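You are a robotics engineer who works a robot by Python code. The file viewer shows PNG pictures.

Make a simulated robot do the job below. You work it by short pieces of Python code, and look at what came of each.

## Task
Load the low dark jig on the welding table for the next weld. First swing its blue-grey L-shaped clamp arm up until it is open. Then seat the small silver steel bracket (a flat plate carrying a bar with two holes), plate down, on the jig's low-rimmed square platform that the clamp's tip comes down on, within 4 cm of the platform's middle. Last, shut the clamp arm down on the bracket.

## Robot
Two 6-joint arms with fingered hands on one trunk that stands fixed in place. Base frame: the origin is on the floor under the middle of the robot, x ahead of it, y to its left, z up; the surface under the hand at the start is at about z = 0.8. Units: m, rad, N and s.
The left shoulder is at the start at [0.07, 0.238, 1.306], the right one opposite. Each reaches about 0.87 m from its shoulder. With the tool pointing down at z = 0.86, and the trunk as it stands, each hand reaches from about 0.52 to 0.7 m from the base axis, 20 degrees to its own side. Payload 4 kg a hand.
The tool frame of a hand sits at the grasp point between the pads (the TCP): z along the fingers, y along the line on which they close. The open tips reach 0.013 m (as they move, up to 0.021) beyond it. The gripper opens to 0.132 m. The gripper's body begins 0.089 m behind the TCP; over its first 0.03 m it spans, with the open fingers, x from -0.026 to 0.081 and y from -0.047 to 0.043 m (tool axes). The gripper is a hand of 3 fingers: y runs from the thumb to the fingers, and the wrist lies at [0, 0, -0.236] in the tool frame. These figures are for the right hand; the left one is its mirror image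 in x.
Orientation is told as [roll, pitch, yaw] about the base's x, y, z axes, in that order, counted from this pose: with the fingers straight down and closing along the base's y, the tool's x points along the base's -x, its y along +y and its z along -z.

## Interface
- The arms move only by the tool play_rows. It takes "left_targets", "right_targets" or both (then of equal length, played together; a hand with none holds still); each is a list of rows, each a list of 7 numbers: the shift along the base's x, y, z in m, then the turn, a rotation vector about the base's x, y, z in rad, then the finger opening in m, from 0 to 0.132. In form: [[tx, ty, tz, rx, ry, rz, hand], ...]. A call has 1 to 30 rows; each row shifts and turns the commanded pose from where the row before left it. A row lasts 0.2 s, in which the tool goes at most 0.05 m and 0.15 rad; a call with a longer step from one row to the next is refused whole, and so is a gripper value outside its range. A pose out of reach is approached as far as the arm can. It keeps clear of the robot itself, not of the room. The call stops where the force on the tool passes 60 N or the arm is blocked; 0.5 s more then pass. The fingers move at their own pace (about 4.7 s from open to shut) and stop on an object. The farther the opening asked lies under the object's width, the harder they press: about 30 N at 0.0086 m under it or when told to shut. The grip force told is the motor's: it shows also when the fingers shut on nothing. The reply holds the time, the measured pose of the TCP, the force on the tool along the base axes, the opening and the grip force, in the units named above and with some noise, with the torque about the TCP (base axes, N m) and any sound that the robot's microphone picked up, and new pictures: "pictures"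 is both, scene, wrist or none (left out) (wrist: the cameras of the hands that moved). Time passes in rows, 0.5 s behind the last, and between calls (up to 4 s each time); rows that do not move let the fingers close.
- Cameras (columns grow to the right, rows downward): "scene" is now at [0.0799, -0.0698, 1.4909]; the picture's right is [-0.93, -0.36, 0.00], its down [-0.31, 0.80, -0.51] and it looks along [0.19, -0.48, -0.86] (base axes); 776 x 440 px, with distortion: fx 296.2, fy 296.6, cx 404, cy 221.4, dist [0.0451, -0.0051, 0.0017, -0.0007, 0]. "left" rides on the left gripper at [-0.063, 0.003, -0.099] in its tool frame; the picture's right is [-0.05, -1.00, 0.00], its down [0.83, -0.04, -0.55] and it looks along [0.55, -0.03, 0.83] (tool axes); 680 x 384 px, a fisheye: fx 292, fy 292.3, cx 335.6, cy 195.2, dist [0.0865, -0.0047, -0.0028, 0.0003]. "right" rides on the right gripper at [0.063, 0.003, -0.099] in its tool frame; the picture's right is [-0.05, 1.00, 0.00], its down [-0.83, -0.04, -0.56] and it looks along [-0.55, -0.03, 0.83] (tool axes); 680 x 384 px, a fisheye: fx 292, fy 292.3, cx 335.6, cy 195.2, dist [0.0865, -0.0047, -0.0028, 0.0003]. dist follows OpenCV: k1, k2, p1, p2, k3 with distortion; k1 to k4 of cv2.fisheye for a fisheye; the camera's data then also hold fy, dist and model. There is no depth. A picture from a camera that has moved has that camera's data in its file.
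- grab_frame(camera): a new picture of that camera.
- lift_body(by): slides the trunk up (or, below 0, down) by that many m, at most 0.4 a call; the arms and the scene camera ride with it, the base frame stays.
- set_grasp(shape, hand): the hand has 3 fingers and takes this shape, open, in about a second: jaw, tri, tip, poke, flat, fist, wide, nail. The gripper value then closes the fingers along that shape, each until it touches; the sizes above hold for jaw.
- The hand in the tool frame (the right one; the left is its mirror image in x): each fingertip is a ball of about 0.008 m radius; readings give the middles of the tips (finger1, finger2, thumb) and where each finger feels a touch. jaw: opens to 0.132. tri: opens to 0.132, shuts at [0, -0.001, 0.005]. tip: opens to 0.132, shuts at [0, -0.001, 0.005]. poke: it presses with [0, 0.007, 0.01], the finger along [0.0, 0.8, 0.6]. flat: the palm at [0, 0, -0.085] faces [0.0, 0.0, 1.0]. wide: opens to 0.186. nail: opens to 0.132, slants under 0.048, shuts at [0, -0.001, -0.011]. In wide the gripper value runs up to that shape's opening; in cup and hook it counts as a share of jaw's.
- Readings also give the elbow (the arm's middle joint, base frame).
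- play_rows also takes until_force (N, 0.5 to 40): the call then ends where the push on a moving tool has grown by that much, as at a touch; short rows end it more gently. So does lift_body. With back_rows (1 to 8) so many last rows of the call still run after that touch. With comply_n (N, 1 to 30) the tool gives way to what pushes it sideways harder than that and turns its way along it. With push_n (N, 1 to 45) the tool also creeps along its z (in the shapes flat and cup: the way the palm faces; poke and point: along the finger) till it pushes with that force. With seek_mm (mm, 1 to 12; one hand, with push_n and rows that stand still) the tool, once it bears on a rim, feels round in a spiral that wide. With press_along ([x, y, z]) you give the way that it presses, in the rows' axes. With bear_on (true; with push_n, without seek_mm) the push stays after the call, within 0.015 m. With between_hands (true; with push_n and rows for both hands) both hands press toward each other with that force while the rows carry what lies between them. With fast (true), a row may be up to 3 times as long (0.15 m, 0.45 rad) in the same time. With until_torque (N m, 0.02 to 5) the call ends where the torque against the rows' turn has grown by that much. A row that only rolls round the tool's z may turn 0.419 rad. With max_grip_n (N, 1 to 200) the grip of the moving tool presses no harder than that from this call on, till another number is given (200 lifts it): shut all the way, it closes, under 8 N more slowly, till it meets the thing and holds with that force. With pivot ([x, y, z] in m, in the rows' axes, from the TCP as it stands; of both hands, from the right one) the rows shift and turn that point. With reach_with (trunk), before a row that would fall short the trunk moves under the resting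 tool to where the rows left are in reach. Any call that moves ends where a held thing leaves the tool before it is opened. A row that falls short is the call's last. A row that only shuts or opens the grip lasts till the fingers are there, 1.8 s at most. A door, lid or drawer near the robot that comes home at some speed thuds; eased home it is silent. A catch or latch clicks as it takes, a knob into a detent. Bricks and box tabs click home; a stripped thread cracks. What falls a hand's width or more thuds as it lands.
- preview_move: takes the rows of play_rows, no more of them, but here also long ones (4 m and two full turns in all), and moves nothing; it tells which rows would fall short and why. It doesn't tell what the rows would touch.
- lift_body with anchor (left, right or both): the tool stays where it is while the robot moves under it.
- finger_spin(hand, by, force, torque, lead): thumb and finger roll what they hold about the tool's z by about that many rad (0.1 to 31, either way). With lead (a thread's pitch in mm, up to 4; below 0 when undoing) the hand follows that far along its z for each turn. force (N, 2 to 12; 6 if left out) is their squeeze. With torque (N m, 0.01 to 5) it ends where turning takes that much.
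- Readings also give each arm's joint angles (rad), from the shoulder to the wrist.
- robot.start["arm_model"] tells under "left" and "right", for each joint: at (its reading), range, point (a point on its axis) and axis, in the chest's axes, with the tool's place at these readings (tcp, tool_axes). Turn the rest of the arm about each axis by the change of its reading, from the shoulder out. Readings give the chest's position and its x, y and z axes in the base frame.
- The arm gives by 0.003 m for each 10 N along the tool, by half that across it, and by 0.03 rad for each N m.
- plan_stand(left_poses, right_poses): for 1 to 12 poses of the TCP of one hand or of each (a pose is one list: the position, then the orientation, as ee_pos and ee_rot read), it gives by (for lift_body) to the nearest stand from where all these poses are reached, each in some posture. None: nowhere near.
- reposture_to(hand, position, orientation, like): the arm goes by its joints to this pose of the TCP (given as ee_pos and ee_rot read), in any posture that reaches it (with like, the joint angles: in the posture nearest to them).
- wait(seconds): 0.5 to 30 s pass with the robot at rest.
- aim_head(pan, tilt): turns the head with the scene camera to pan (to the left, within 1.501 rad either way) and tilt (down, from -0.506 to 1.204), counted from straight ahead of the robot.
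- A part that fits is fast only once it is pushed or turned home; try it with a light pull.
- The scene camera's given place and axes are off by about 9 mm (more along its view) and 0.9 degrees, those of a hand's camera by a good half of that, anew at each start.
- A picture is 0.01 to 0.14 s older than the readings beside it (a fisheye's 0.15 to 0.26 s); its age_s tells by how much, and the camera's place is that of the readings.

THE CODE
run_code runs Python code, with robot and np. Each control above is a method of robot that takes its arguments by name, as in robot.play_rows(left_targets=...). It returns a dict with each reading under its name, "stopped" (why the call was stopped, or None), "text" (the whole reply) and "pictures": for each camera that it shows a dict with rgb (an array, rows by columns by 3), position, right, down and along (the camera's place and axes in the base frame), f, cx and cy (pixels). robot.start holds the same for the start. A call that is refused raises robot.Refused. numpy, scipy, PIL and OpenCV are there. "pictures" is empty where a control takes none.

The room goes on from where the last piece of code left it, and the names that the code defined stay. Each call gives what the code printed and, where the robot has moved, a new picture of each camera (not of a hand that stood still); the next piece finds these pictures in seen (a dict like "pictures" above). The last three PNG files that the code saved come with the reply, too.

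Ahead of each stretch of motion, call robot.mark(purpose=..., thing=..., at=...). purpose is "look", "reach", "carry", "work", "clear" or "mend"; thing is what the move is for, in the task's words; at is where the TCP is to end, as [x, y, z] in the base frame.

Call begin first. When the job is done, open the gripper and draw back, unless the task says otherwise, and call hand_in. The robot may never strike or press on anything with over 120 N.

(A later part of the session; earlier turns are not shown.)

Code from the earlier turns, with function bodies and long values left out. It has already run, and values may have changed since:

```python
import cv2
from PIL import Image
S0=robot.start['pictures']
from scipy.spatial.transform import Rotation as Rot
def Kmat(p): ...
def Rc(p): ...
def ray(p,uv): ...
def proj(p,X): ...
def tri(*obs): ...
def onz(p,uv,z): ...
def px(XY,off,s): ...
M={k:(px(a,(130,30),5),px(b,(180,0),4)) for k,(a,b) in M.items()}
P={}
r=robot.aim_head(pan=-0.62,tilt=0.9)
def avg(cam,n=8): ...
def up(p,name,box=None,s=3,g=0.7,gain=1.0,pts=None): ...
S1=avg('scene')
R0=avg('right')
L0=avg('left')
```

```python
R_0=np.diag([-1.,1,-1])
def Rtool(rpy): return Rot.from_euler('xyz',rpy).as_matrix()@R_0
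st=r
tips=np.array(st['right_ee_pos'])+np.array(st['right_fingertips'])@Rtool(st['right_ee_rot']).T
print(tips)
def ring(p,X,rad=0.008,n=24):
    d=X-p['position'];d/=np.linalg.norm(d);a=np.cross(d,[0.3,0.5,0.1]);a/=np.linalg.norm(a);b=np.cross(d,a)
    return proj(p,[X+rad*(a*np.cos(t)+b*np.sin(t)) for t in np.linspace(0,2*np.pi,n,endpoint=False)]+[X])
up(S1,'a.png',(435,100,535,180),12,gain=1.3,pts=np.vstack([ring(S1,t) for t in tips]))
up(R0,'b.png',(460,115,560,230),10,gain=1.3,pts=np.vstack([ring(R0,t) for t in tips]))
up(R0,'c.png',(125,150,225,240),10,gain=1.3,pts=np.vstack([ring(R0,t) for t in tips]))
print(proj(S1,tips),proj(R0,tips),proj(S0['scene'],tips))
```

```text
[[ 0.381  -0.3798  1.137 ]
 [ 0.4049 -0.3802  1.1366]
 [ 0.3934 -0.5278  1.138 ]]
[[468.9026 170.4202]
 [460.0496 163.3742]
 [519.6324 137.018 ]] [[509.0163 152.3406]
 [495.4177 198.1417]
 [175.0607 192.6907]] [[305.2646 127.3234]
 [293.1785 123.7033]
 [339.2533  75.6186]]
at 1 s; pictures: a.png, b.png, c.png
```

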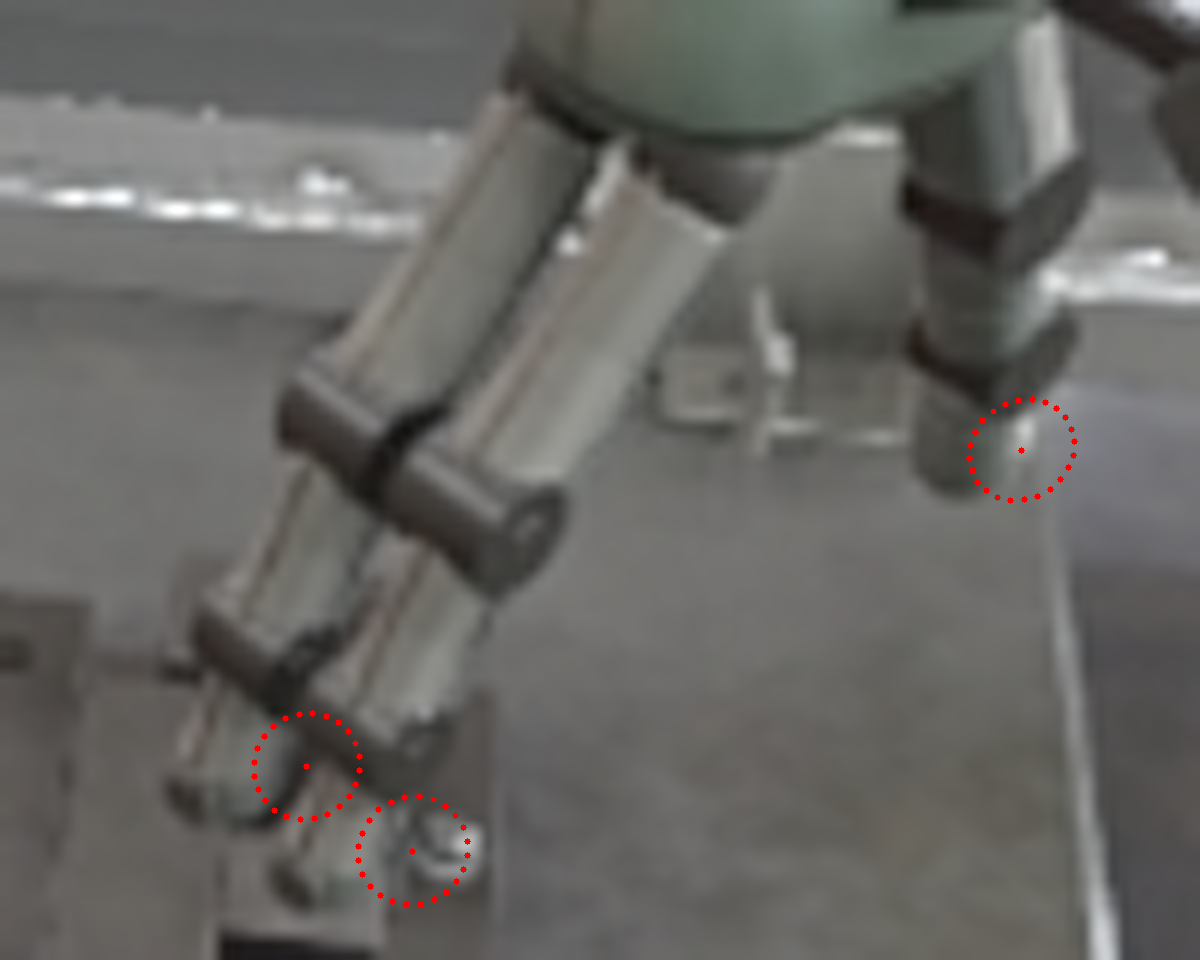

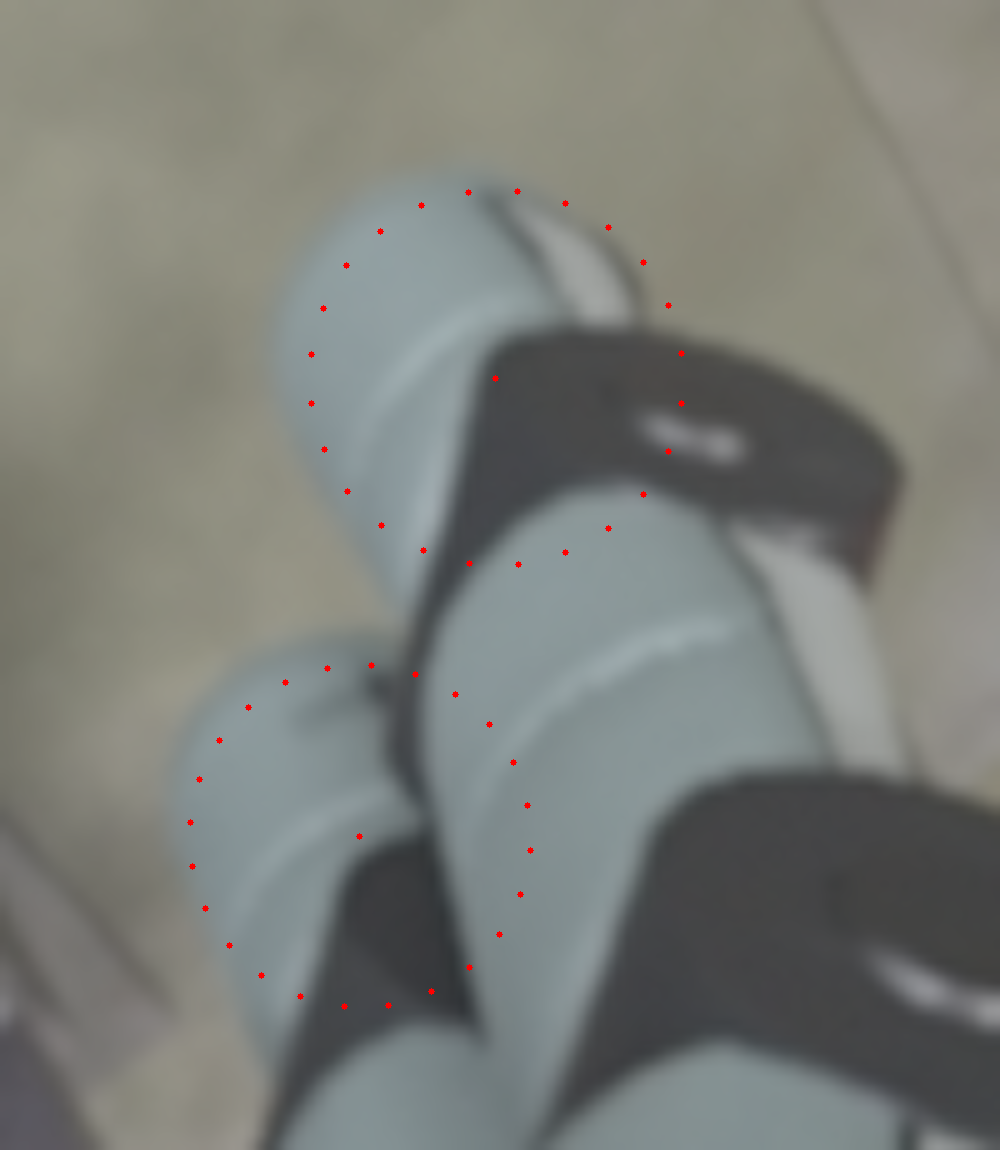

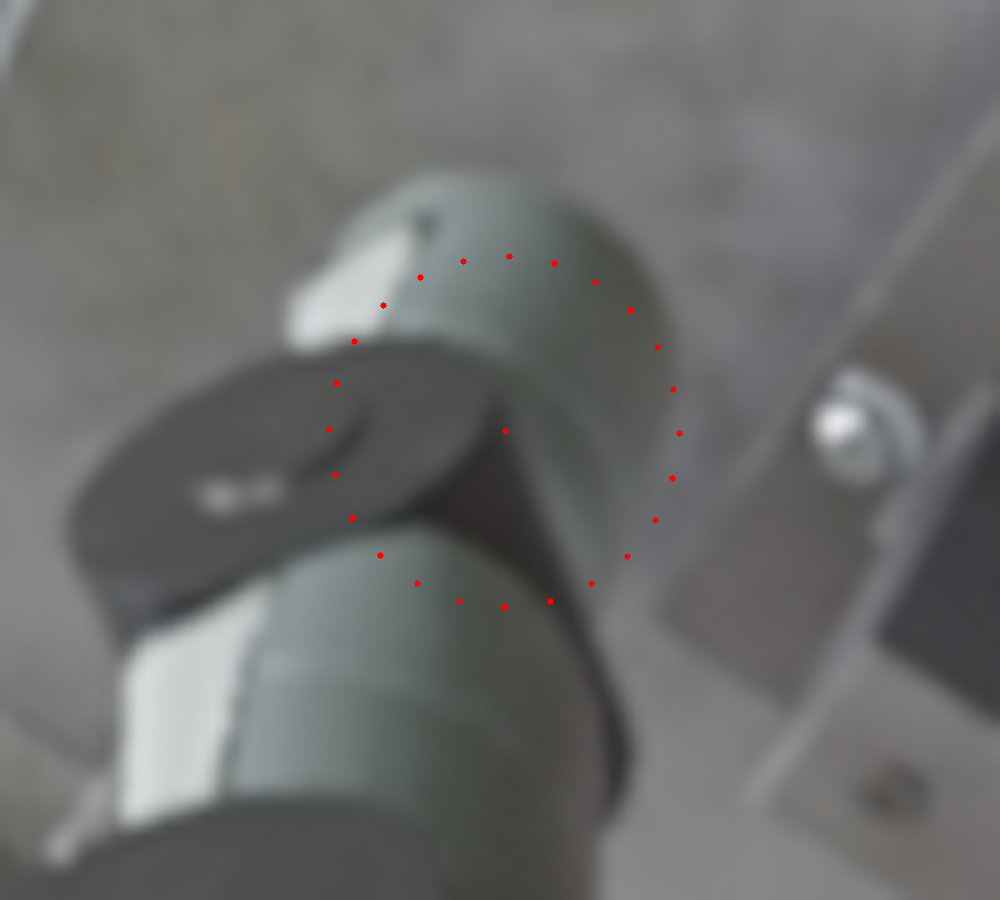

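```python
from scipy.optimize import least_squares
S0s=dict(S0['scene']);S0s['cam']='scene'
V={'S0':S0s,'S1':S1,'R0':R0,'L0':L0}
OBS=[] # view,name,uv,sigma
for k,(a,b) in M.items():
    if k in('p2','elbow','p1'): continue
    OBS+=[('S0',k,a,.6),('R0',k,b,.6)]
def add(view,off,s,d,sig=.5):
    for k,v in d.items(): OBS.append((view,k,px(v,off,s),sig))
add('S1',(260,60),5,dict(tiphole=(778,547),bb1=(651,633),bb2=(620,742),bb3=(530,732),bb4=(566,621),bar1=(833,769),h1=(949,767),h2=(1036,777),base1=(1061,552),t1=(740,191),t2=(827,199),f1=(776,282),f2=(772,359),bolt=(597,474),bar2=(879,471),base2=(485,488),bbc=(659,788),bbc2=(699,611),cR=(1071,927),cL=(321,827)))
add('R0',(180,0),4,dict(cR=(528,214),cL=(1190,862),hbR=(515,305),hbL=(718,487),hbR2=(425,408)),.8)
add('S0',(130,30),5,dict(cL=(268,1108),elbow=(648,673),p1=(518,682)),.8)
add('S1',(400,255),14,dict(holeL=(319,241),holeR=(799,256),plL=(171,660),plR=(941,688),topFL=(180,194),topNL=(181,316),topFR=(932,216),nFL=(449,200),nFR=(668,207)))
add('R0',(350,0),8,dict(holeL=(712,476),holeR=(332,157),plL=(957,277),topFL=(774,608),topNL=(861,498),topFR=(163,108),nFL=(578,436),nFR=(398,288)))
add('L0',(600,100),8,dict(plL=(495,750),plR=(438,455),tabc=(370,1170)))
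OBS.append(('S1','tabc',(256.5,289.5),1))
add('S1',(380,125),11,dict(elbow=(330,655),p1=(120,568),p2=(222,235),armN=(828,697),armF=(832,643),barL=(425,1052),barR=(587,1070),hbL=(680,1043),hbR=(1040,1088),hbR2=(1042,942),inner=(412,603),sbL=(806,582),sbR=(955,595),rimF_R=(505,262),rimF_L=(240,236),midL=(610,912)))
add('R0',(240,120),8,dict(elbow=(932,783),p1=(995,1000),p2=(555,1320),armN=(388,395),armF=(325,470),barL=(1178,222),barR=(1025,68),inner=(790,805),sbL=(238,582),sbR=(70,462),rimF_R=(262,1152),rimF_L=(545,1314),midL=(855,250)))
FIX={'f1t':tips[0],'f2t':tips[1],'tht':tips[2]}
add('S1',(435,100),12,dict(f1t=(345,857),f2t=(243,772),tht=(968,440)),1.)
add('R0',(460,115),10,dict(f1t=(458,358),f2t=(340,803)),1.5)
add('R0',(125,150),10,dict(tht=(475,375)),2)
LEVEL=[['bb1','bb2','bb3','bb4'],['bar1','bar2'],['h1','h2'],['t1','t2'],['cR','cL'],['base1','base2'],['holeL','holeR'],['topFL','topFR','nFL','nFR'],['plL','plR'],['bbc','bbc2'],['hbL','hbR','hbR2']]
def corr(p,c):
    q=dict(p);R=Rc(p);u,_,vt=np.linalg.svd(R);R=u@vt
    R2=R@Rot.from_rotvec(c[3:]).as_matrix()
    q['position']=np.array(p['position'])+R@c[:3];q['right'],q['down'],q['along']=R2.T;return q
cams=['scene','right','left']
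def BA():
    global C,P,VC
    names=sorted({o[1] for o in OBS if o[1] not in FIX})
    names=[n for n in names if len({o[0] for o in OBS if o[1]==n})>1]
    X0=[tri(*[(V[o[0]],o[2]) for o in OBS if o[1]==n])[0] for n in names]
    vs=list(V);nv=len(vs)
    ob={v:[o for o in OBS if o[0]==v and (o[1] in names or o[1] in FIX)] for v in vs}
    def un(x):
        C={c:x[6*i:6*i+6] for i,c in enumerate(cams)};D=x[18:18+6*nv].reshape(nv,6)
        P=dict(zip(names,x[18+6*nv:].reshape(-1,3)));P.update(FIX)
        return C,D,P,{v:corr(V[v],C[V[v]['cam']]+D[i]) for i,v in enumerate(vs)}
    def f(x):
        C,D,P,VC=un(x);res=[]
        for v in vs:
            if ob[v]: res.append(((proj(VC[v],[P[o[1]] for o in ob[v]])-np.array([o[2] for o in ob[v]]))/np.array([o[3] for o in ob[v]])[:,None]).ravel())
        for c in cams:
            k=1 if c=='scene' else .55
            res.append(C[c]/(k*np.array([.005,.005,.008,.01,.01,.01])))
        res.append((D/np.array([.0005]*3+[.0012]*3)).ravel())
        for g in LEVEL:
            z=np.array([P[n][2] for n in g]);res.append((z-z.mean())/.0007)
        return np.concatenate(res)
    s=least_squares(f,np.r_[np.zeros(18+6*nv),np.ravel(X0)],loss='soft_l1',f_scale=2.,x_scale=.01)
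    C,D,P,VC=un(s.x);print('cost',s.cost,len(s.fun)-len(s.x),C)
    for v in vs:
        for o in ob[v]:
            e=proj(VC[v],P[o[1]])[0]-o[2]
            if np.linalg.norm(e)>2.2*o[3]: print('  big',v,o[1],e)
BA()
for k,v in P.items(): print(k,v)
```

```text
cost 468.0679746544804 131 {'scene': array([ 0.0119, -0.0021,  0.0168,  0.0012,  0.0044, -0.0034]), 'right': array([ 0.    ,  0.0019, -0.0005, -0.    ,  0.0088, -0.0088]), 'left': array([ 0.0005, -0.0627, -0.0056, -0.0009, -0.0038, -0.0058])}
  big S1 plL [ 0.7857 -1.0149]
  big S1 tabc [ 0.1652 46.7   ]
  big L0 plL [-10.9186  -2.0385]
  big L0 plR [ 0.6459 66.4735]
armF [ 0.5246 -0.5326  0.9068]
armN [ 0.512  -0.5205  0.9047]
bar1 [ 0.5028 -0.4166  0.8753]
bar2 [ 0.6807 -0.5934  0.8754]
barL [ 0.5005 -0.3858  0.8722]
barR [ 0.4709 -0.4131  0.8743]
base1 [ 0.5952 -0.6863  0.8223]
base2 [ 0.8721 -0.4068  0.8223]
bb1 [ 0.6353 -0.3868  0.8868]
bb2 [ 0.576  -0.3276  0.8869]
bb3 [ 0.611  -0.2921  0.8869]
bb4 [ 0.6704 -0.3512  0.8871]
bbc [ 0.5407 -0.3282  0.8846]
bbc2 [ 0.6353 -0.4209  0.8846]
bolt [ 0.7573 -0.4296  0.8992]
cL [ 0.6744 -0.1848  0.8158]
cR [ 0.3772 -0.4858  0.816 ]
elbow [ 0.5999 -0.4306  0.9   ]
f1 [ 0.7533 -0.5598  0.9857]
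f2 [ 0.7581 -0.5625  0.9275]
far [ 0.6135 -0.6564  0.9022]
h1 [ 0.456  -0.4541  0.8965]
h2 [ 0.4245 -0.486   0.8966]
h3 [ 0.5573 -0.5828  0.8913]
hbL [ 0.4542 -0.4257  0.8936]
hbR [ 0.3952 -0.4848  0.8937]
hbR2 [ 0.4255 -0.5148  0.8938]
holeL [ 0.384  -0.3129  0.8395]
holeR [ 0.3333 -0.3797  0.8395]
inner [ 0.6015 -0.4571  0.9032]
midL [ 0.4985 -0.4424  0.8855]
nFL [ 0.3781 -0.3367  0.8379]
nFR [ 0.3544 -0.3682  0.8378]
p1 [ 0.676  -0.4157  0.8789]
p2 [ 0.7746 -0.519   0.8825]
plL [ 0.3486 -0.2576  0.8085]
plR [ 0.2694 -0.3592  0.8064]
rimF_L [ 0.7674 -0.5204  0.8864]
rimF_R [ 0.7169 -0.5807  0.8807]
sbL [ 0.5577 -0.5564  0.8891]
sbR [ 0.5284 -0.5815  0.8935]
t1 [ 0.7877 -0.5579  1.0267]
t2 [ 0.7518 -0.5942  1.0267]
tabc [0.3846 0.0325 0.9962]
tiphole [ 0.637  -0.4785  0.9034]
topFL [ 0.4067 -0.2989  0.8378]
topFR [ 0.3257 -0.4064  0.8377]
topNL [ 0.3868 -0.2849  0.8382]
f1t [ 0.381  -0.3798  1.137 ]
f2t [ 0.4049 -0.3802  1.1366]
tht [ 0.3934 -0.5278  1.138 ]
at 1 s; pictures: none, as the robot has not moved
```

```python
OBS[:]=[o for o in OBS if o[0]!='L0' and o[1]!='tabc']
add('L0',(600,100),8,dict(plR=(495,750),plL=(438,455)))
BA()
u=P['bar2']-P['bar1'];u[2]=0;u/=np.linalg.norm(u)
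v2=P['cL']-P['cR'];print(np.degrees(np.arctan2(u[1],u[0])),np.degrees(np.arctan2(v2[1],v2[0])))
a=np.radians(-44.7);U=np.array([np.cos(a),np.sin(a),0]);W=np.array([-np.sin(a),np.cos(a),0]);Z=np.array([0,0,1.])
J=np.stack([U,W,Z],1)
for k,v in P.items(): print(k,v,v@J)
```

```text
cost 21.507074110069375 130 {'scene': array([ 0.0096, -0.0036,  0.0169, -0.0006,  0.0071,  0.001 ]), 'right': array([ 0.0005,  0.0016, -0.0002, -0.0004,  0.0056, -0.0047]), 'left': array([-0.0014, -0.0009,  0.0046,  0.0011, -0.0089, -0.0015])}
-45.13404353333313 45.02966388898078
armF [ 0.5241 -0.5332  0.9068] [ 0.7475 -0.0104  0.9068]
armN [ 0.5116 -0.5211  0.9047] [ 0.7301 -0.0105  0.9047]
bar1 [ 0.5029 -0.4172  0.8753] [0.6509 0.0572 0.8753]
bar2 [ 0.6797 -0.5948  0.8754] [0.9015 0.0553 0.8754]
barL [ 0.5009 -0.3864  0.872 ] [0.6278 0.0776 0.872 ]
barR [ 0.4712 -0.4136  0.8741] [0.6258 0.0374 0.8741]
base1 [ 0.594  -0.6874  0.8219] [ 0.9058 -0.0708  0.8219]
base2 [ 0.8726 -0.4094  0.8219] [0.9082 0.3227 0.8219]
bb1 [ 0.6355 -0.3881  0.8869] [0.7247 0.1712 0.8869]
bb2 [ 0.5766 -0.3286  0.8869] [0.641  0.172  0.8869]
bb3 [ 0.6118 -0.2933  0.8869] [0.6412 0.2218 0.8869]
bb4 [ 0.6708 -0.3528  0.8871] [0.725  0.2211 0.8871]
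bbc [ 0.5413 -0.3291  0.8847] [0.6163 0.1468 0.8847]
bbc2 [ 0.6353 -0.4222  0.8846] [0.7486 0.1468 0.8846]
bolt [ 0.7572 -0.4316  0.8992] [0.8418 0.2259 0.8992]
cL [ 0.6762 -0.1863  0.8155] [0.6117 0.3432 0.8155]
cR [ 0.3771 -0.4857  0.8156] [ 0.6097 -0.0801  0.8156]
elbow [ 0.5999 -0.4317  0.9001] [0.7301 0.1151 0.9001]
f1 [ 0.7522 -0.5615  0.9858] [0.9296 0.13   0.9858]
f2 [ 0.7572 -0.5643  0.9275] [0.9352 0.1315 0.9275]
far [ 0.613  -0.6579  0.9014] [ 0.8985 -0.0365  0.9014]
h1 [ 0.4559 -0.4544  0.8967] [ 0.6436 -0.0023  0.8967]
h2 [ 0.4242 -0.4861  0.8968] [ 0.6435 -0.0471  0.8968]
h3 [ 0.5566 -0.5836  0.8912] [ 0.8061 -0.0233  0.8912]
hbL [ 0.4543 -0.4261  0.8935] [0.6226 0.0167 0.8935]
hbR [ 0.395  -0.4847  0.8936] [ 0.6217 -0.0667  0.8936]
hbR2 [ 0.4251 -0.5149  0.8938] [ 0.6644 -0.067   0.8938]
holeL [ 0.3849 -0.3128  0.8392] [0.4936 0.0484 0.8392]
holeR [ 0.3337 -0.3794  0.8392] [ 0.5041 -0.035   0.8392]
inner [ 0.6014 -0.4582  0.9031] [0.7498 0.0974 0.9031]
midL [ 0.4985 -0.443   0.8854] [0.6659 0.0358 0.8854]
nFL [ 0.3789 -0.3366  0.8375] [0.5061 0.0272 0.8375]
nFR [ 0.3549 -0.368   0.8374] [ 0.5111 -0.0119  0.8374]
p1 [ 0.6761 -0.4172  0.8789] [0.774  0.1791 0.8789]
p2 [ 0.774  -0.521   0.8825] [0.9167 0.1741 0.8825]
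plL [ 0.3502 -0.2557  0.8039] [0.4288 0.0646 0.8039]
plR [ 0.2695 -0.3606  0.8038] [ 0.4452 -0.0667  0.8038]
rimF_L [ 0.7669 -0.5224  0.8864] [0.9125 0.1681 0.8864]
rimF_R [ 0.716  -0.5824  0.8807] [0.9186 0.0897 0.8807]
sbL [ 0.557  -0.5572  0.889 ] [ 0.7879 -0.0042  0.889 ]
sbR [ 0.5276 -0.5821  0.8935] [ 0.7845 -0.0426  0.8935]
t1 [ 0.7864 -0.5597  1.0269] [0.9526 0.1553 1.0269]
t2 [ 0.7503 -0.5958  1.0268] [0.9524 0.1043 1.0268]
tiphole [ 0.6366 -0.4797  0.9035] [0.79   0.1068 0.9035]
topFL [ 0.4077 -0.299   0.8375] [0.5001 0.0742 0.8375]
topFR [ 0.3261 -0.406   0.8373] [ 0.5174 -0.0593  0.8373]
topNL [ 0.3878 -0.2848  0.8378] [0.476  0.0703 0.8378]
f1t [ 0.381  -0.3798  1.137 ] [ 0.538 -0.002  1.137]
f2t [ 0.4049 -0.3802  1.1366] [0.5552 0.0146 1.1366]
tht [ 0.3934 -0.5278  1.138 ] [ 0.6509 -0.0985  1.138 ]
at 1 s; pictures: none, as the robot has not moved
```

```python
a=np.radians(-45);U=np.array([np.cos(a),np.sin(a),0]);W=np.array([-np.sin(a),np.cos(a),0]);J=np.stack([U,W,Z],1)
def jb(u,w,z): return J@np.array([u,w,z])
def onpl(p,uv,n,c):
    o,d=ray(p,uv);return o+d*(c-o@n)/(d@n)
for k in ('armF','armN','elbow','inner','tiphole','sbL','sbR','p1','p2','rimF_L','rimF_R'): print(k,P[k]@J)
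for nm,xy,uu in (('shaft end',(200,470),.786),('shaft at hub',(372,275),.731),('hub top corner',(305,330),.731),('copper',(675,855),.79)):
    print(nm,onpl(VC['R0'],px(xy,(240,120),8),U,uu)@J)
for nm,xy,uu in (('elbow bottom',(335,690),.731),('elbow top',(331,655),.731),('arm bottom',(600,712),.731),('arm top',(600,675),.731),('hub top',(905,703),.731),('shaft top',(858,760),.731)):
    print(nm,onpl(VC['S1'],px(xy,(380,125),11),U,uu)@J)
AM=robot.start['arm_model']['right'];idx=[0,1,3,4,5,6]
rng=np.array(AM['range'])[idx]
def fk(q,dz=0,full=False):
    T=np.eye(4);pts=[]
    for j,qq in zip(idx,q):
        ax=np.array(AM['axis'][j]);ax/=np.linalg.norm(ax);p=np.array(AM['point'][j])
        pts.append(T[:3,:3]@p+T[:3,3])
        R=Rot.from_rotvec(ax*(qq-AM['at'][j])).as_matrix();A=np.eye(4);A[:3,:3]=R;A[:3,3]=p-R@p;T=T@A
    ch=np.array([.0025,0,1.3053+dz])
    pos=T[:3,:3]@np.array(AM['tcp'])+T[:3,3]+ch;R=T[:3,:3]@np.array(AM['tool_axes']).T
    return (pos,R,np.array(pts)+ch) if full else (pos,R)
def ik(pos,R,q0,dz=0):
    def f(q):
        p,Q=fk(q,dz);return np.r_[p-pos,.2*Rot.from_matrix(Q@R.T).as_rotvec()]
    s=least_squares(f,np.clip(q0,rng[:,0]+1e-3,rng[:,1]-1e-3),bounds=(rng[:,0],rng[:,1]),max_nfev=60)
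    return s.x,np.linalg.norm(s.fun)
def allik(pos,R,dz=0,n=14):
    g=np.random.default_rng(0);out=[]
    for i in range(n):
        q,e=ik(pos,R,g.uniform(rng[:,0],rng[:,1]),dz)
        if e<1e-4 and not any(np.abs(q-o).max()<.05 for o in out): out.append(q)
    return out
def rv(ax,deg): return Rot.from_rotvec(np.array(ax)*np.radians(deg)).as_matrix()
def Rclamp(t): return rv(U,t)@rv(Z,45)@R_0   # t>0: wrist leans to -W
print(Rclamp(30)[:,2]@J)
H=np.array([-.026,.868])
def arc(th,w=.068,z=.897,u=.74): return jb(u,*H)+rv(U,th)@jb(0,w-H[0],z-H[1])
Rplace=lambda l: rv(W,-l)@rv(Z,135)@R_0
print(Rplace(25)[:,2]@J)
poses={'c0':(arc(0),Rclamp(-25)),'c45':(arc(45),Rclamp(15)),'c90':(arc(90),Rclamp(55)),'c110':(arc(110),Rclamp(70)),
'pick':(np.array([.348,-.338,.822]),rv(Z,-82.6)@Rplace(28)),'place':(jb(.845,.135,.897),Rplace(28))}
for dz in (0,-.1):
  for k,(p,R) in poses.items(): print(dz,k,[np.round(q,2) for q in allik(p,R,dz)])
```

```text
armF [ 0.7476 -0.0064  0.9068]
armN [ 0.7302 -0.0067  0.9047]
elbow [0.7294 0.1189 0.9001]
inner [0.7493 0.1013 0.9031]
tiphole [0.7894 0.111  0.9035]
sbL [ 0.7879 -0.0001  0.889 ]
sbR [ 0.7847 -0.0385  0.8935]
p1 [0.7731 0.1831 0.8789]
p2 [0.9157 0.1789 0.8825]
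rimF_L [0.9116 0.1729 0.8864]
rimF_R [0.9181 0.0945 0.8807]
shaft end [ 0.786  -0.0152  0.8685]
shaft at hub [ 0.731  -0.0157  0.8705]
hub top corner [ 0.731  -0.0238  0.9025]
copper [0.79   0.1075 0.877 ]
elbow bottom [0.731  0.1177 0.8853]
elbow top [0.731  0.119  0.8977]
arm bottom [0.731  0.049  0.8887]
arm top [0.731  0.0501 0.9018]
hub top [ 0.731  -0.0263  0.9044]
shaft top [ 0.731  -0.0179  0.8823]
[ 0.     0.5   -0.866]
[ 0.4226 -0.     -0.9063]
0 c0 [array([ 0.94,  0.28,  0.57, -0.21, -1.76, -2.62])]
0 c45 [array([ 0.46,  0.81,  1.3 , -2.18,  1.69,  0.62]), array([ 0.46,  0.81,  1.3 ,  0.96, -1.69, -2.52]), array([-1.02,  2.33,  1.3 , -0.21,  0.67,  0.21])]
0 c90 [array([-0.08,  1.18,  1.07, -0.87,  1.18, -0.03])]
0 c110 [array([ 0.13,  1.02,  0.65, -0.8 ,  1.48, -0.33]), array([ 0.13,  1.02,  0.65,  2.35, -1.47,  2.82])]
0 pick []
0 place [array([ 0.8 ,  0.34,  0.8 , -0.03, -1.21,  2.16])]
-0.1 c0 []
-0.1 c45 [array([ 0.61,  0.88,  1.38, -2.13,  1.89,  0.71]), array([ 0.61,  0.88,  1.38,  1.01, -1.89, -2.43]), array([-0.72,  2.27,  1.38, -0.48,  0.85,  0.43])]
-0.1 c90 []
-0.1 c110 [array([-0.36,  1.4 ,  1.02, -0.21,  1.27, -0.31]), array([-0.94,  1.74,  1.02, -2.67, -1.31,  2.49])]
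-0.1 pick []
-0.1 place [array([ 0.85,  0.37,  1.02, -0.01, -1.48,  2.12])]
at 1 s; pictures: none, as the robot has not moved
```

```python
H=np.array([-.016,.869])
def arc(th,w=.074,z=.896,u=.7395): return jb(u,*H)+rv(U,th)@jb(0,w-H[0],z-H[1])
def ikfree(pos,R,q0,dz=0):
    def f(q):
        p,Q=fk(q,dz);return np.r_[p-pos,.2*Rot.from_matrix(Q@R.T).as_rotvec()]
    s=least_squares(f,q0,max_nfev=60,x_scale=.1);return s.x,np.linalg.norm(s.fun)
for l in (18,22,26,30):
  for dz in (-.05,0,.05,.1):
    q1,e1=ikfree(np.array([.348,-.338,.826]),rv(Z,-82.6)@Rplace(l),[.1,.1,1.5,-.4,-1.8,3],dz)
    q2,e2=ikfree(jb(.845,.145,.901),Rplace(l),[.8,.34,.8,0,-1.2,2.16],dz)
    print(l,dz,np.round(q1,2),round(e1,3),np.round(q2,2),round(e2,3))
for dz in (0,.05):
  q=[.5,.7,1.2,-2.3,1.7,.6]
  for th,t in ((0,-15),(0,-5),(0,0),(0,10),(30,15),(60,35),(90,55),(90,70),(110,75),(120,85)):
    q,e=ikfree(arc(th),Rclamp(t),q,dz);print(dz,th,t,np.round(q,2),round(e,3))
```

```text
18 -0.05 [-0.02  0.21  2.04 -0.05 -2.21  3.75] 0.0 [ 1.05  0.35  0.56  0.02 -1.36  2.07] 0.0
18 0 [-0.06  0.18  1.92 -0.08 -2.05  3.76] 0.0 [ 1.17  0.33  0.19 -0.02 -1.1   2.08] 0.001
18 0.05 [-0.08  0.15  1.78 -0.1  -1.9   3.77] 0.0 [ 1.08  0.32  0.19 -0.01 -0.98  2.09] 0.012
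18 0.1 [-0.07  0.13  1.62 -0.12 -1.74  3.79] 0.0 [ 1.    0.31  0.19  0.01 -0.85  2.11] 0.027
22 -0.05 [ 0.01  0.14  2.   -0.21 -2.23  3.67] 0.0 [ 0.95  0.35  0.73  0.01 -1.38  2.1 ] 0.0
22 0 [-0.03  0.12  1.88 -0.21 -2.08  3.71] 0.0 [ 0.96  0.33  0.55 -0.01 -1.21  2.12] 0.0
22 0.05 [-0.05  0.1   1.74 -0.21 -1.92  3.74] 0.0 [ 1.07  0.31  0.19 -0.06 -0.94  2.13] 0.004
22 0.1 [-0.04  0.09  1.57 -0.22 -1.77  3.77] 0.0 [ 0.99  0.3   0.19 -0.05 -0.81  2.15] 0.02
26 -0.05 [ 0.03  0.08  1.96 -0.36 -2.24  3.6 ] 0.0 [ 0.87  0.34  0.85 -0.02 -1.37  2.13] 0.0
26 0 [-0.01  0.07  1.84 -0.33 -2.09  3.66] 0.0 [ 0.87  0.32  0.71 -0.04 -1.22  2.15] 0.0
26 0.05 [-0.02  0.06  1.69 -0.32 -1.94  3.71] 0.0 [ 0.94  0.3   0.41 -0.08 -1.    2.17] 0.0
26 0.1 [-0.01  0.05  1.52 -0.31 -1.79  3.77] 0.0 [ 0.98  0.29  0.19 -0.11 -0.76  2.21] 0.013
30 -0.05 [ 0.05  0.03  1.91 -0.49 -2.24  3.54] 0.0 [ 0.81  0.34  0.95 -0.05 -1.34  2.16] 0.0
30 0 [ 0.02  0.03  1.79 -0.45 -2.09  3.62] 0.0 [ 0.79  0.32  0.82 -0.07 -1.2   2.19] 0.0
30 0.05 [ 0.01  0.02  1.64 -0.42 -1.95  3.7 ] 0.0 [ 0.83  0.29  0.59 -0.11 -1.01  2.22] 0.0
30 0.1 [ 0.02  0.02  1.46 -0.4  -1.8   3.76] 0.0 [ 0.96  0.27  0.19 -0.19 -0.72  2.28] 0.007
0 0 -15 [ 0.83  0.35  0.81 -3.14  1.8   0.51] 0.0
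0 0 -5 [ 0.72  0.43  0.97 -2.89  1.78  0.53] 0.0
0 0 0 [ 0.68  0.48  1.03 -2.77  1.75  0.54] 0.0
0 0 10 [ 0.58  0.57  1.11 -2.52  1.66  0.56] 0.0
0 30 15 [ 0.51  0.72  1.25 -2.29  1.68  0.61] 0.0
0 60 35 [ 0.19  1.04  1.29 -1.59  1.31  0.49] 0.0
0 90 55 [-0.05  1.16  1.08 -0.92  1.17 -0.01] 0.0
0 90 70 [ 0.07  1.03  0.85 -0.77  1.34 -0.23] 0.0
0 110 75 [ 0.24  0.96  0.53 -0.82  1.55 -0.38] 0.0
0 120 85 [ 0.42  0.89  0.19 -0.84  1.72 -0.54] 0.015
0.05 0 -15 [ 0.86  0.32  0.6  -3.16  1.62  0.52] 0.0
0.05 0 -5 [ 0.72  0.4   0.82 -2.92  1.63  0.51] 0.0
0.05 0 0 [ 0.67  0.44  0.89 -2.8   1.61  0.51] 0.0
0.05 0 10 [ 0.58  0.53  0.98 -2.55  1.54  0.5 ] 0.0
0.05 30 15 [ 0.48  0.67  1.15 -2.33  1.58  0.55] 0.0
0.05 60 35 [ 0.21  0.95  1.19 -1.66  1.29  0.39] 0.0
0.05 90 55 [ 0.08  1.01  0.92 -1.07  1.24 -0.09] 0.0
0.05 90 70 [ 0.27  0.9   0.56 -0.96  1.46 -0.36] 0.0
0.05 110 75 [ 0.45  0.87  0.19 -1.02  1.61 -0.56] 0.01
0.05 120 85 [ 0.36  0.85  0.19 -0.83  1.63 -0.6 ] 0.033
at 1 s; pictures: none, as the robot has not moved
```

```python
def rpy(R): return Rot.from_matrix(R@R_0.T).as_euler('xyz')
def show(r):
    print('stopped',r['stopped'],'t',r['time'])
    for k in r:
        if k.startswith('right_') or k in('chest position',) or 'sound' in k: print(' ',k,r[k])
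    print('  jig',np.array(r['right_ee_pos'])@J)
Rg=Rclamp(-15);pg=arc(0);pre=pg-Rg[:,2]*.085
q,e=ik(pre,Rg@rv(Z,180),[.8,.35,.9,0,-1.8,.5]);print(q,e)
for t in (-15,-10,-5,0):
  for d in (.06,.085):
    Rg=Rclamp(t);print(t,d,ikfree(pg-Rg[:,2]*d,Rg@rv(Z,180),[.8,.35,.9,0,-1.8,.5]))
qs=np.array(st['right_joint angles'])[idx]
for s in np.linspace(0,1,11):
    p,R,pts=fk(qs+(q-qs)*s,full=True);print(round(s,1),p,p@J,pts[2])
```

```text
[ 0.9256  0.3291  0.9005 -0.0357 -1.9826  0.4939] 5.233927980200597e-07
-15 0.06 (array([ 0.8889,  0.336 ,  0.8864, -0.0203, -1.934 ,  0.5008]), np.float64(3.0479019350535337e-09))
-15 0.085 (array([ 0.9256,  0.3291,  0.9005, -0.0357, -1.9826,  0.4939]), np.float64(3.89783657193994e-14))
-10 0.06 (array([ 0.8305,  0.3893,  0.9891,  0.1118, -1.9402,  0.5166]), np.float64(6.773838527102843e-09))
-10 0.085 (array([ 0.8649,  0.387 ,  1.0099,  0.1011, -1.9936,  0.5121]), np.float64(6.62896370289196e-14))
-5 0.06 (array([ 0.7751,  0.4468,  1.0719,  0.2516, -1.9297,  0.5407]), np.float64(2.142140182563256e-14))
-5 0.085 (array([ 0.8073,  0.45  ,  1.0979,  0.2481, -1.9864,  0.5409]), np.float64(4.62997572906377e-13))
0 0.06 (array([ 0.7201,  0.5079,  1.1388,  0.3968, -1.9024,  0.5686]), np.float64(5.55900586563269e-12))
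0 0.085 (array([ 0.7494,  0.5177,  1.1689,  0.4022, -1.9603,  0.5749]), np.float64(3.546123291713515e-11))
0.0 [ 0.3914 -0.4524  1.1452] [ 0.5966 -0.0431  1.1452] [ 0.0946 -0.5564  1.3393]
0.1 [ 0.4876 -0.3962  1.178 ] [0.625  0.0646 1.178 ] [ 0.1025 -0.5574  1.2997]
0.2 [ 0.5723 -0.3803  1.2596] [0.6736 0.1358 1.2596] [ 0.1164 -0.5527  1.262 ]
0.3 [ 0.6314 -0.4213  1.3528] [0.7443 0.1486 1.3528] [ 0.1356 -0.5424  1.2275]
0.4 [ 0.6617 -0.5112  1.4149] [0.8294 0.1064 1.4149] [ 0.1595 -0.5268  1.1974]
0.5 [ 0.6704 -0.6197  1.4148] [0.9122 0.0359 1.4148] [ 0.1868 -0.506   1.1728]
0.6 [ 0.6682 -0.7059  1.3468] [ 0.9716 -0.0266  1.3468] [ 0.2165 -0.4804  1.1543]
0.7 [ 0.6621 -0.7349  1.2319] [ 0.9878 -0.0515  1.2319] [ 0.2472 -0.4506  1.1425]
0.8 [ 0.6512 -0.692   1.108 ] [ 0.9498 -0.0289  1.108 ] [ 0.2773 -0.4169  1.1376]
0.9 [ 0.6291 -0.5882  1.0147] [0.8608 0.0289 1.0147] [ 0.3056 -0.3801  1.1395]
1.0 [ 0.5908 -0.455   0.9781] [0.7395 0.096  0.9781] [ 0.3306 -0.3408  1.1479]
at 1 s; pictures: none, as the robot has not moved
```

```python
def Rcl(t): return rv(U,t)@rv(Z,-135)@R_0
# partition and table's far edge
print('far edge',onz(VC['S1'],px((415,275),(260,60),5),.80)@J,onz(VC['S1'],px((1310,360),(260,60),5),.80)@J)
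print('wall corner',tri((VC['S1'],(261,97)),(VC['R0'],(397,381)))[0]@J)
BOX={'upright':((.925,.09,.8),(.975,.18,1.03)),'jig':((.6,-.08,.8),(.98,.35,.906)),'plate':((.615,.24,.8),(.75,.275,.97)),'wall':((1.1,-1,.8),(1.2,1,2.5))}
def dbox(X,b):
    x=X@J;return np.linalg.norm(np.maximum(0,np.maximum(np.array(b[0])-x,x-np.array(b[1]))),axis=1).min()
HP=np.array([[x,y,z] for x in(-.028,.028) for y in(-.084,0,.082) for z in(.013,-.04,-.09)]+[[.085,y,z] for y in(-.02,.02) for z in(-.085,-.12)])
Rg=Rcl(-15);pre=pg-Rg[:,2]*.07
q,e=ik(pre,Rg,[.8,.35,.9,0,-1.8,.5]);print(q,e)
for s in np.linspace(0,1,21):
    p,R=fk(qs+(q-qs)*s);X=p+HP@R.T;print(round(s,2),p@J,{k:round(dbox(X,b),3) for k,b in BOX.items()})
```

```text
far edge [1.1803 0.4609 0.8   ] [ 1.1825 -0.2535  0.8   ]
wall corner [1.1908 0.7998 0.8371]
[ 0.903   0.3334  0.8932 -0.0261 -1.954   0.4982] 1.2924272142486691e-09
0.0 [ 0.5966 -0.0431  1.1452] {'upright': np.float64(0.32), 'jig': np.float64(0.226), 'plate': np.float64(0.268), 'wall': np.float64(0.424)}
0.05 [0.6085 0.0127 1.1535] {'upright': np.float64(0.279), 'jig': np.float64(0.213), 'plate': np.float64(0.249), 'wall': np.float64(0.41)}
0.1 [0.6246 0.0638 1.1769] {'upright': np.float64(0.253), 'jig': np.float64(0.219), 'plate': np.float64(0.256), 'wall': np.float64(0.393)}
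0.15 [0.6459 0.1057 1.2127] {'upright': np.float64(0.247), 'jig': np.float64(0.242), 'plate': np.float64(0.251), 'wall': np.float64(0.373)}
0.2 [0.6731 0.1348 1.2565] {'upright': np.float64(0.256), 'jig': np.float64(0.278), 'plate': np.float64(0.251), 'wall': np.float64(0.345)}
0.25 [0.706  0.1492 1.3034] {'upright': np.float64(0.263), 'jig': np.float64(0.321), 'plate': np.float64(0.277), 'wall': np.float64(0.312)}
0.3 [0.744  0.1484 1.3478] {'upright': np.float64(0.276), 'jig': np.float64(0.365), 'plate': np.float64(0.317), 'wall': np.float64(0.274)}
0.35 [0.7858 0.1337 1.3842] {'upright': np.float64(0.291), 'jig': np.float64(0.382), 'plate': np.float64(0.359), 'wall': np.float64(0.233)}
0.4 [0.8295 0.1076 1.4083] {'upright': np.float64(0.29), 'jig': np.float64(0.393), 'plate': np.float64(0.375), 'wall': np.float64(0.192)}
0.45 [0.8727 0.0742 1.4165] {'upright': np.float64(0.284), 'jig': np.float64(0.393), 'plate': np.float64(0.384), 'wall': np.float64(0.154)}
0.5 [0.9128 0.038  1.4074] {'upright': np.float64(0.271), 'jig': np.float64(0.381), 'plate': np.float64(0.389), 'wall': np.float64(0.122)}
0.55 [0.947  0.0037 1.3809] {'upright': np.float64(0.251), 'jig': np.float64(0.358), 'plate': np.float64(0.388), 'wall': np.float64(0.1)}
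0.6 [ 0.9725 -0.0246  1.339 ] {'upright': np.float64(0.224), 'jig': np.float64(0.325), 'plate': np.float64(0.38), 'wall': np.float64(0.089)}
0.65 [ 0.9871 -0.0434  1.2849] {'upright': np.float64(0.19), 'jig': np.float64(0.285), 'plate': np.float64(0.363), 'wall': np.float64(0.088)}
0.7 [ 0.9888 -0.0508  1.2233] {'upright': np.float64(0.153), 'jig': np.float64(0.232), 'plate': np.float64(0.336), 'wall': np.float64(0.087)}
0.75 [ 0.9767 -0.0461  1.1593] {'upright': np.float64(0.111), 'jig': np.float64(0.169), 'plate': np.float64(0.296), 'wall': np.float64(0.08)}
0.8 [ 0.9506 -0.0303  1.0981] {'upright': np.float64(0.084), 'jig': np.float64(0.112), 'plate': np.float64(0.25), 'wall': np.float64(0.089)}
0.85 [ 0.9116 -0.0053  1.0446] {'upright': np.float64(0.073), 'jig': np.float64(0.067), 'plate': np.float64(0.203), 'wall': np.float64(0.114)}
0.9 [0.8613 0.0257 1.0027] {'upright': np.float64(0.051), 'jig': np.float64(0.039), 'plate': np.float64(0.154), 'wall': np.float64(0.156)}
0.95 [0.8028 0.0594 0.9753] {'upright': np.float64(0.039), 'jig': np.float64(0.029), 'plate': np.float64(0.099), 'wall': np.float64(0.211)}
1.0 [0.7395 0.0921 0.9636] {'upright': np.float64(0.103), 'jig': np.float64(0.038), 'plate': np.float64(0.069), 'wall': np.float64(0.278)}
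at 1 s; pictures: none, as the robot has not moved
```

```python
pA=jb(.765,.075,1.02);RA=rv(W,-14)@Rcl(-3)
q,e=ik(pA,RA,[.8,.35,.9,0,-1.8,.5]);print(q,e)
print(min(min(dbox(fk(qs+(q-qs)*s)[0]+HP@fk(qs+(q-qs)*s)[1].T,b) for b in BOX.values()) for s in np.linspace(0,1,41)))
def q7(q): return [float(x) for x in np.insert(q,2,0)]
robot.mark(purpose="reach",thing="clamp arm",at=[float(x) for x in pg])
r=robot.set_grasp(shape="tip",hand="right");show(r)
try:
    r=robot.reposture_to(hand="right",position=pA.tolist(),orientation=rpy(RA).tolist(),like=q7(q));print(r['text'])
except robot.Refused as ex: print('refused',ex)
```

```text
[ 0.7231  0.4998  1.344   0.2237 -1.9234  0.5809] 9.91499264051095e-10
0.05088895873118637
stopped None t 2.3
  right_ee_pos [0.3932, -0.4535, 1.1423]
  right_ee_rot [0.0, 0.002, 0.001]
  right_contact_force [0.2, -0.3, -0.8]
  right_ft_torque [0.01, 0.03, -0.01]
  right_width 0.1321
  right_finger_force 0.1
  right_shape tip
  right_fingertips [[0.0121, 0.0738, 0.0053], [-0.0118, 0.0734, 0.0057], [-0.0001, -0.0742, 0.0043]]
  right_joint angles [0.171, 1.66, 0.0, 2.002, -1.419, 1.689, 2.002]
  right_elbow [0.0956, -0.5574, 1.3372]
  chest position [0.0026, -0.0001, 1.3053]
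  jig [ 0.5987 -0.0426  1.1423]
time: 9.4
left_ee_pos: [0.4112, 0.3612, 1.076]
left_ee_rot: [-0.001, 0.002, 0.0]
left_contact_force: [0.2, 0.3, -0.8]
left_ft_torque: [0.0, -0.01, 0.01]
left_width: 0.1319
left_finger_force: 0.0
left_shape: jaw
left_fingertips: [[-0.0117, 0.0737, 0.0047], [0.012, 0.0736, 0.0055], [-0.0001, -0.0753, 0.004]]
left_joint angles: [-0.361, 2.372, 0.0, 2.131, -1.04, 0.855, -1.058]
left_elbow: [0.1791, 0.4605, 1.511]
right_ee_pos: [0.5951, -0.4876, 1.0205]
right_ee_rot: [0.243, -0.047, -2.364]
right_contact_force: [-0.6, 0.0, 0.0]
right_ft_torque: [0.0, 0.0, -0.02]
right_width: 0.1322
right_finger_force: 0.1
right_shape: tip
right_fingertips: [[0.0121, 0.0738, 0.0053], [-0.0118, 0.0734, 0.0057], [-0.0001, -0.0742, 0.0043]]
right_joint angles: [0.719, 0.508, 0.0, 1.361, 0.237, -1.93, 0.585]
right_elbow: [0.2759, -0.3956, 1.1169]
trunk travel left (down, up): [-0.751, 0.189]
chest position: [0.0033, 0.0004, 1.3051]
chest axes: [[1.0, 0.0, -0.0027], [0.0, 1.0, 0.0], [0.0027, 0.0, 1.0]]
head pan, tilt: [-0.621, 0.901]
at 9 s; pictures: scene, right
```

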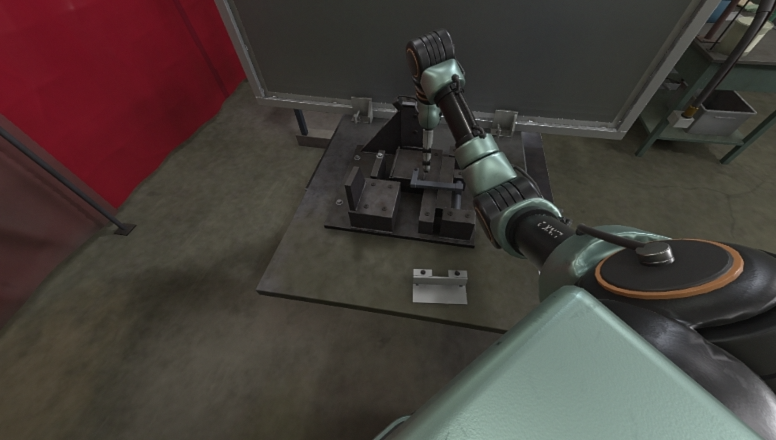

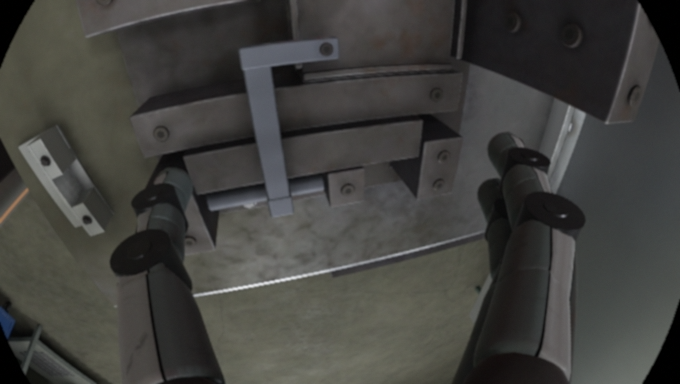

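```python
R1=avg('right');V['R1']=R1
c1=corr(R1,C['right'])
pts=proj(c1,[v for k,v in P.items() if k not in FIX])
up(R1,'a.png',(120,0,320,260),6,gain=1.6,pts=pts)
up(R1,'b.png',(270,0,490,220),6,gain=1.6,pts=pts)
up(R1,'c.png',(10,110,130,250),9,gain=1.3,pts=pts)
```

```text
at 9 s; pictures: a.png, b.png, c.png
```

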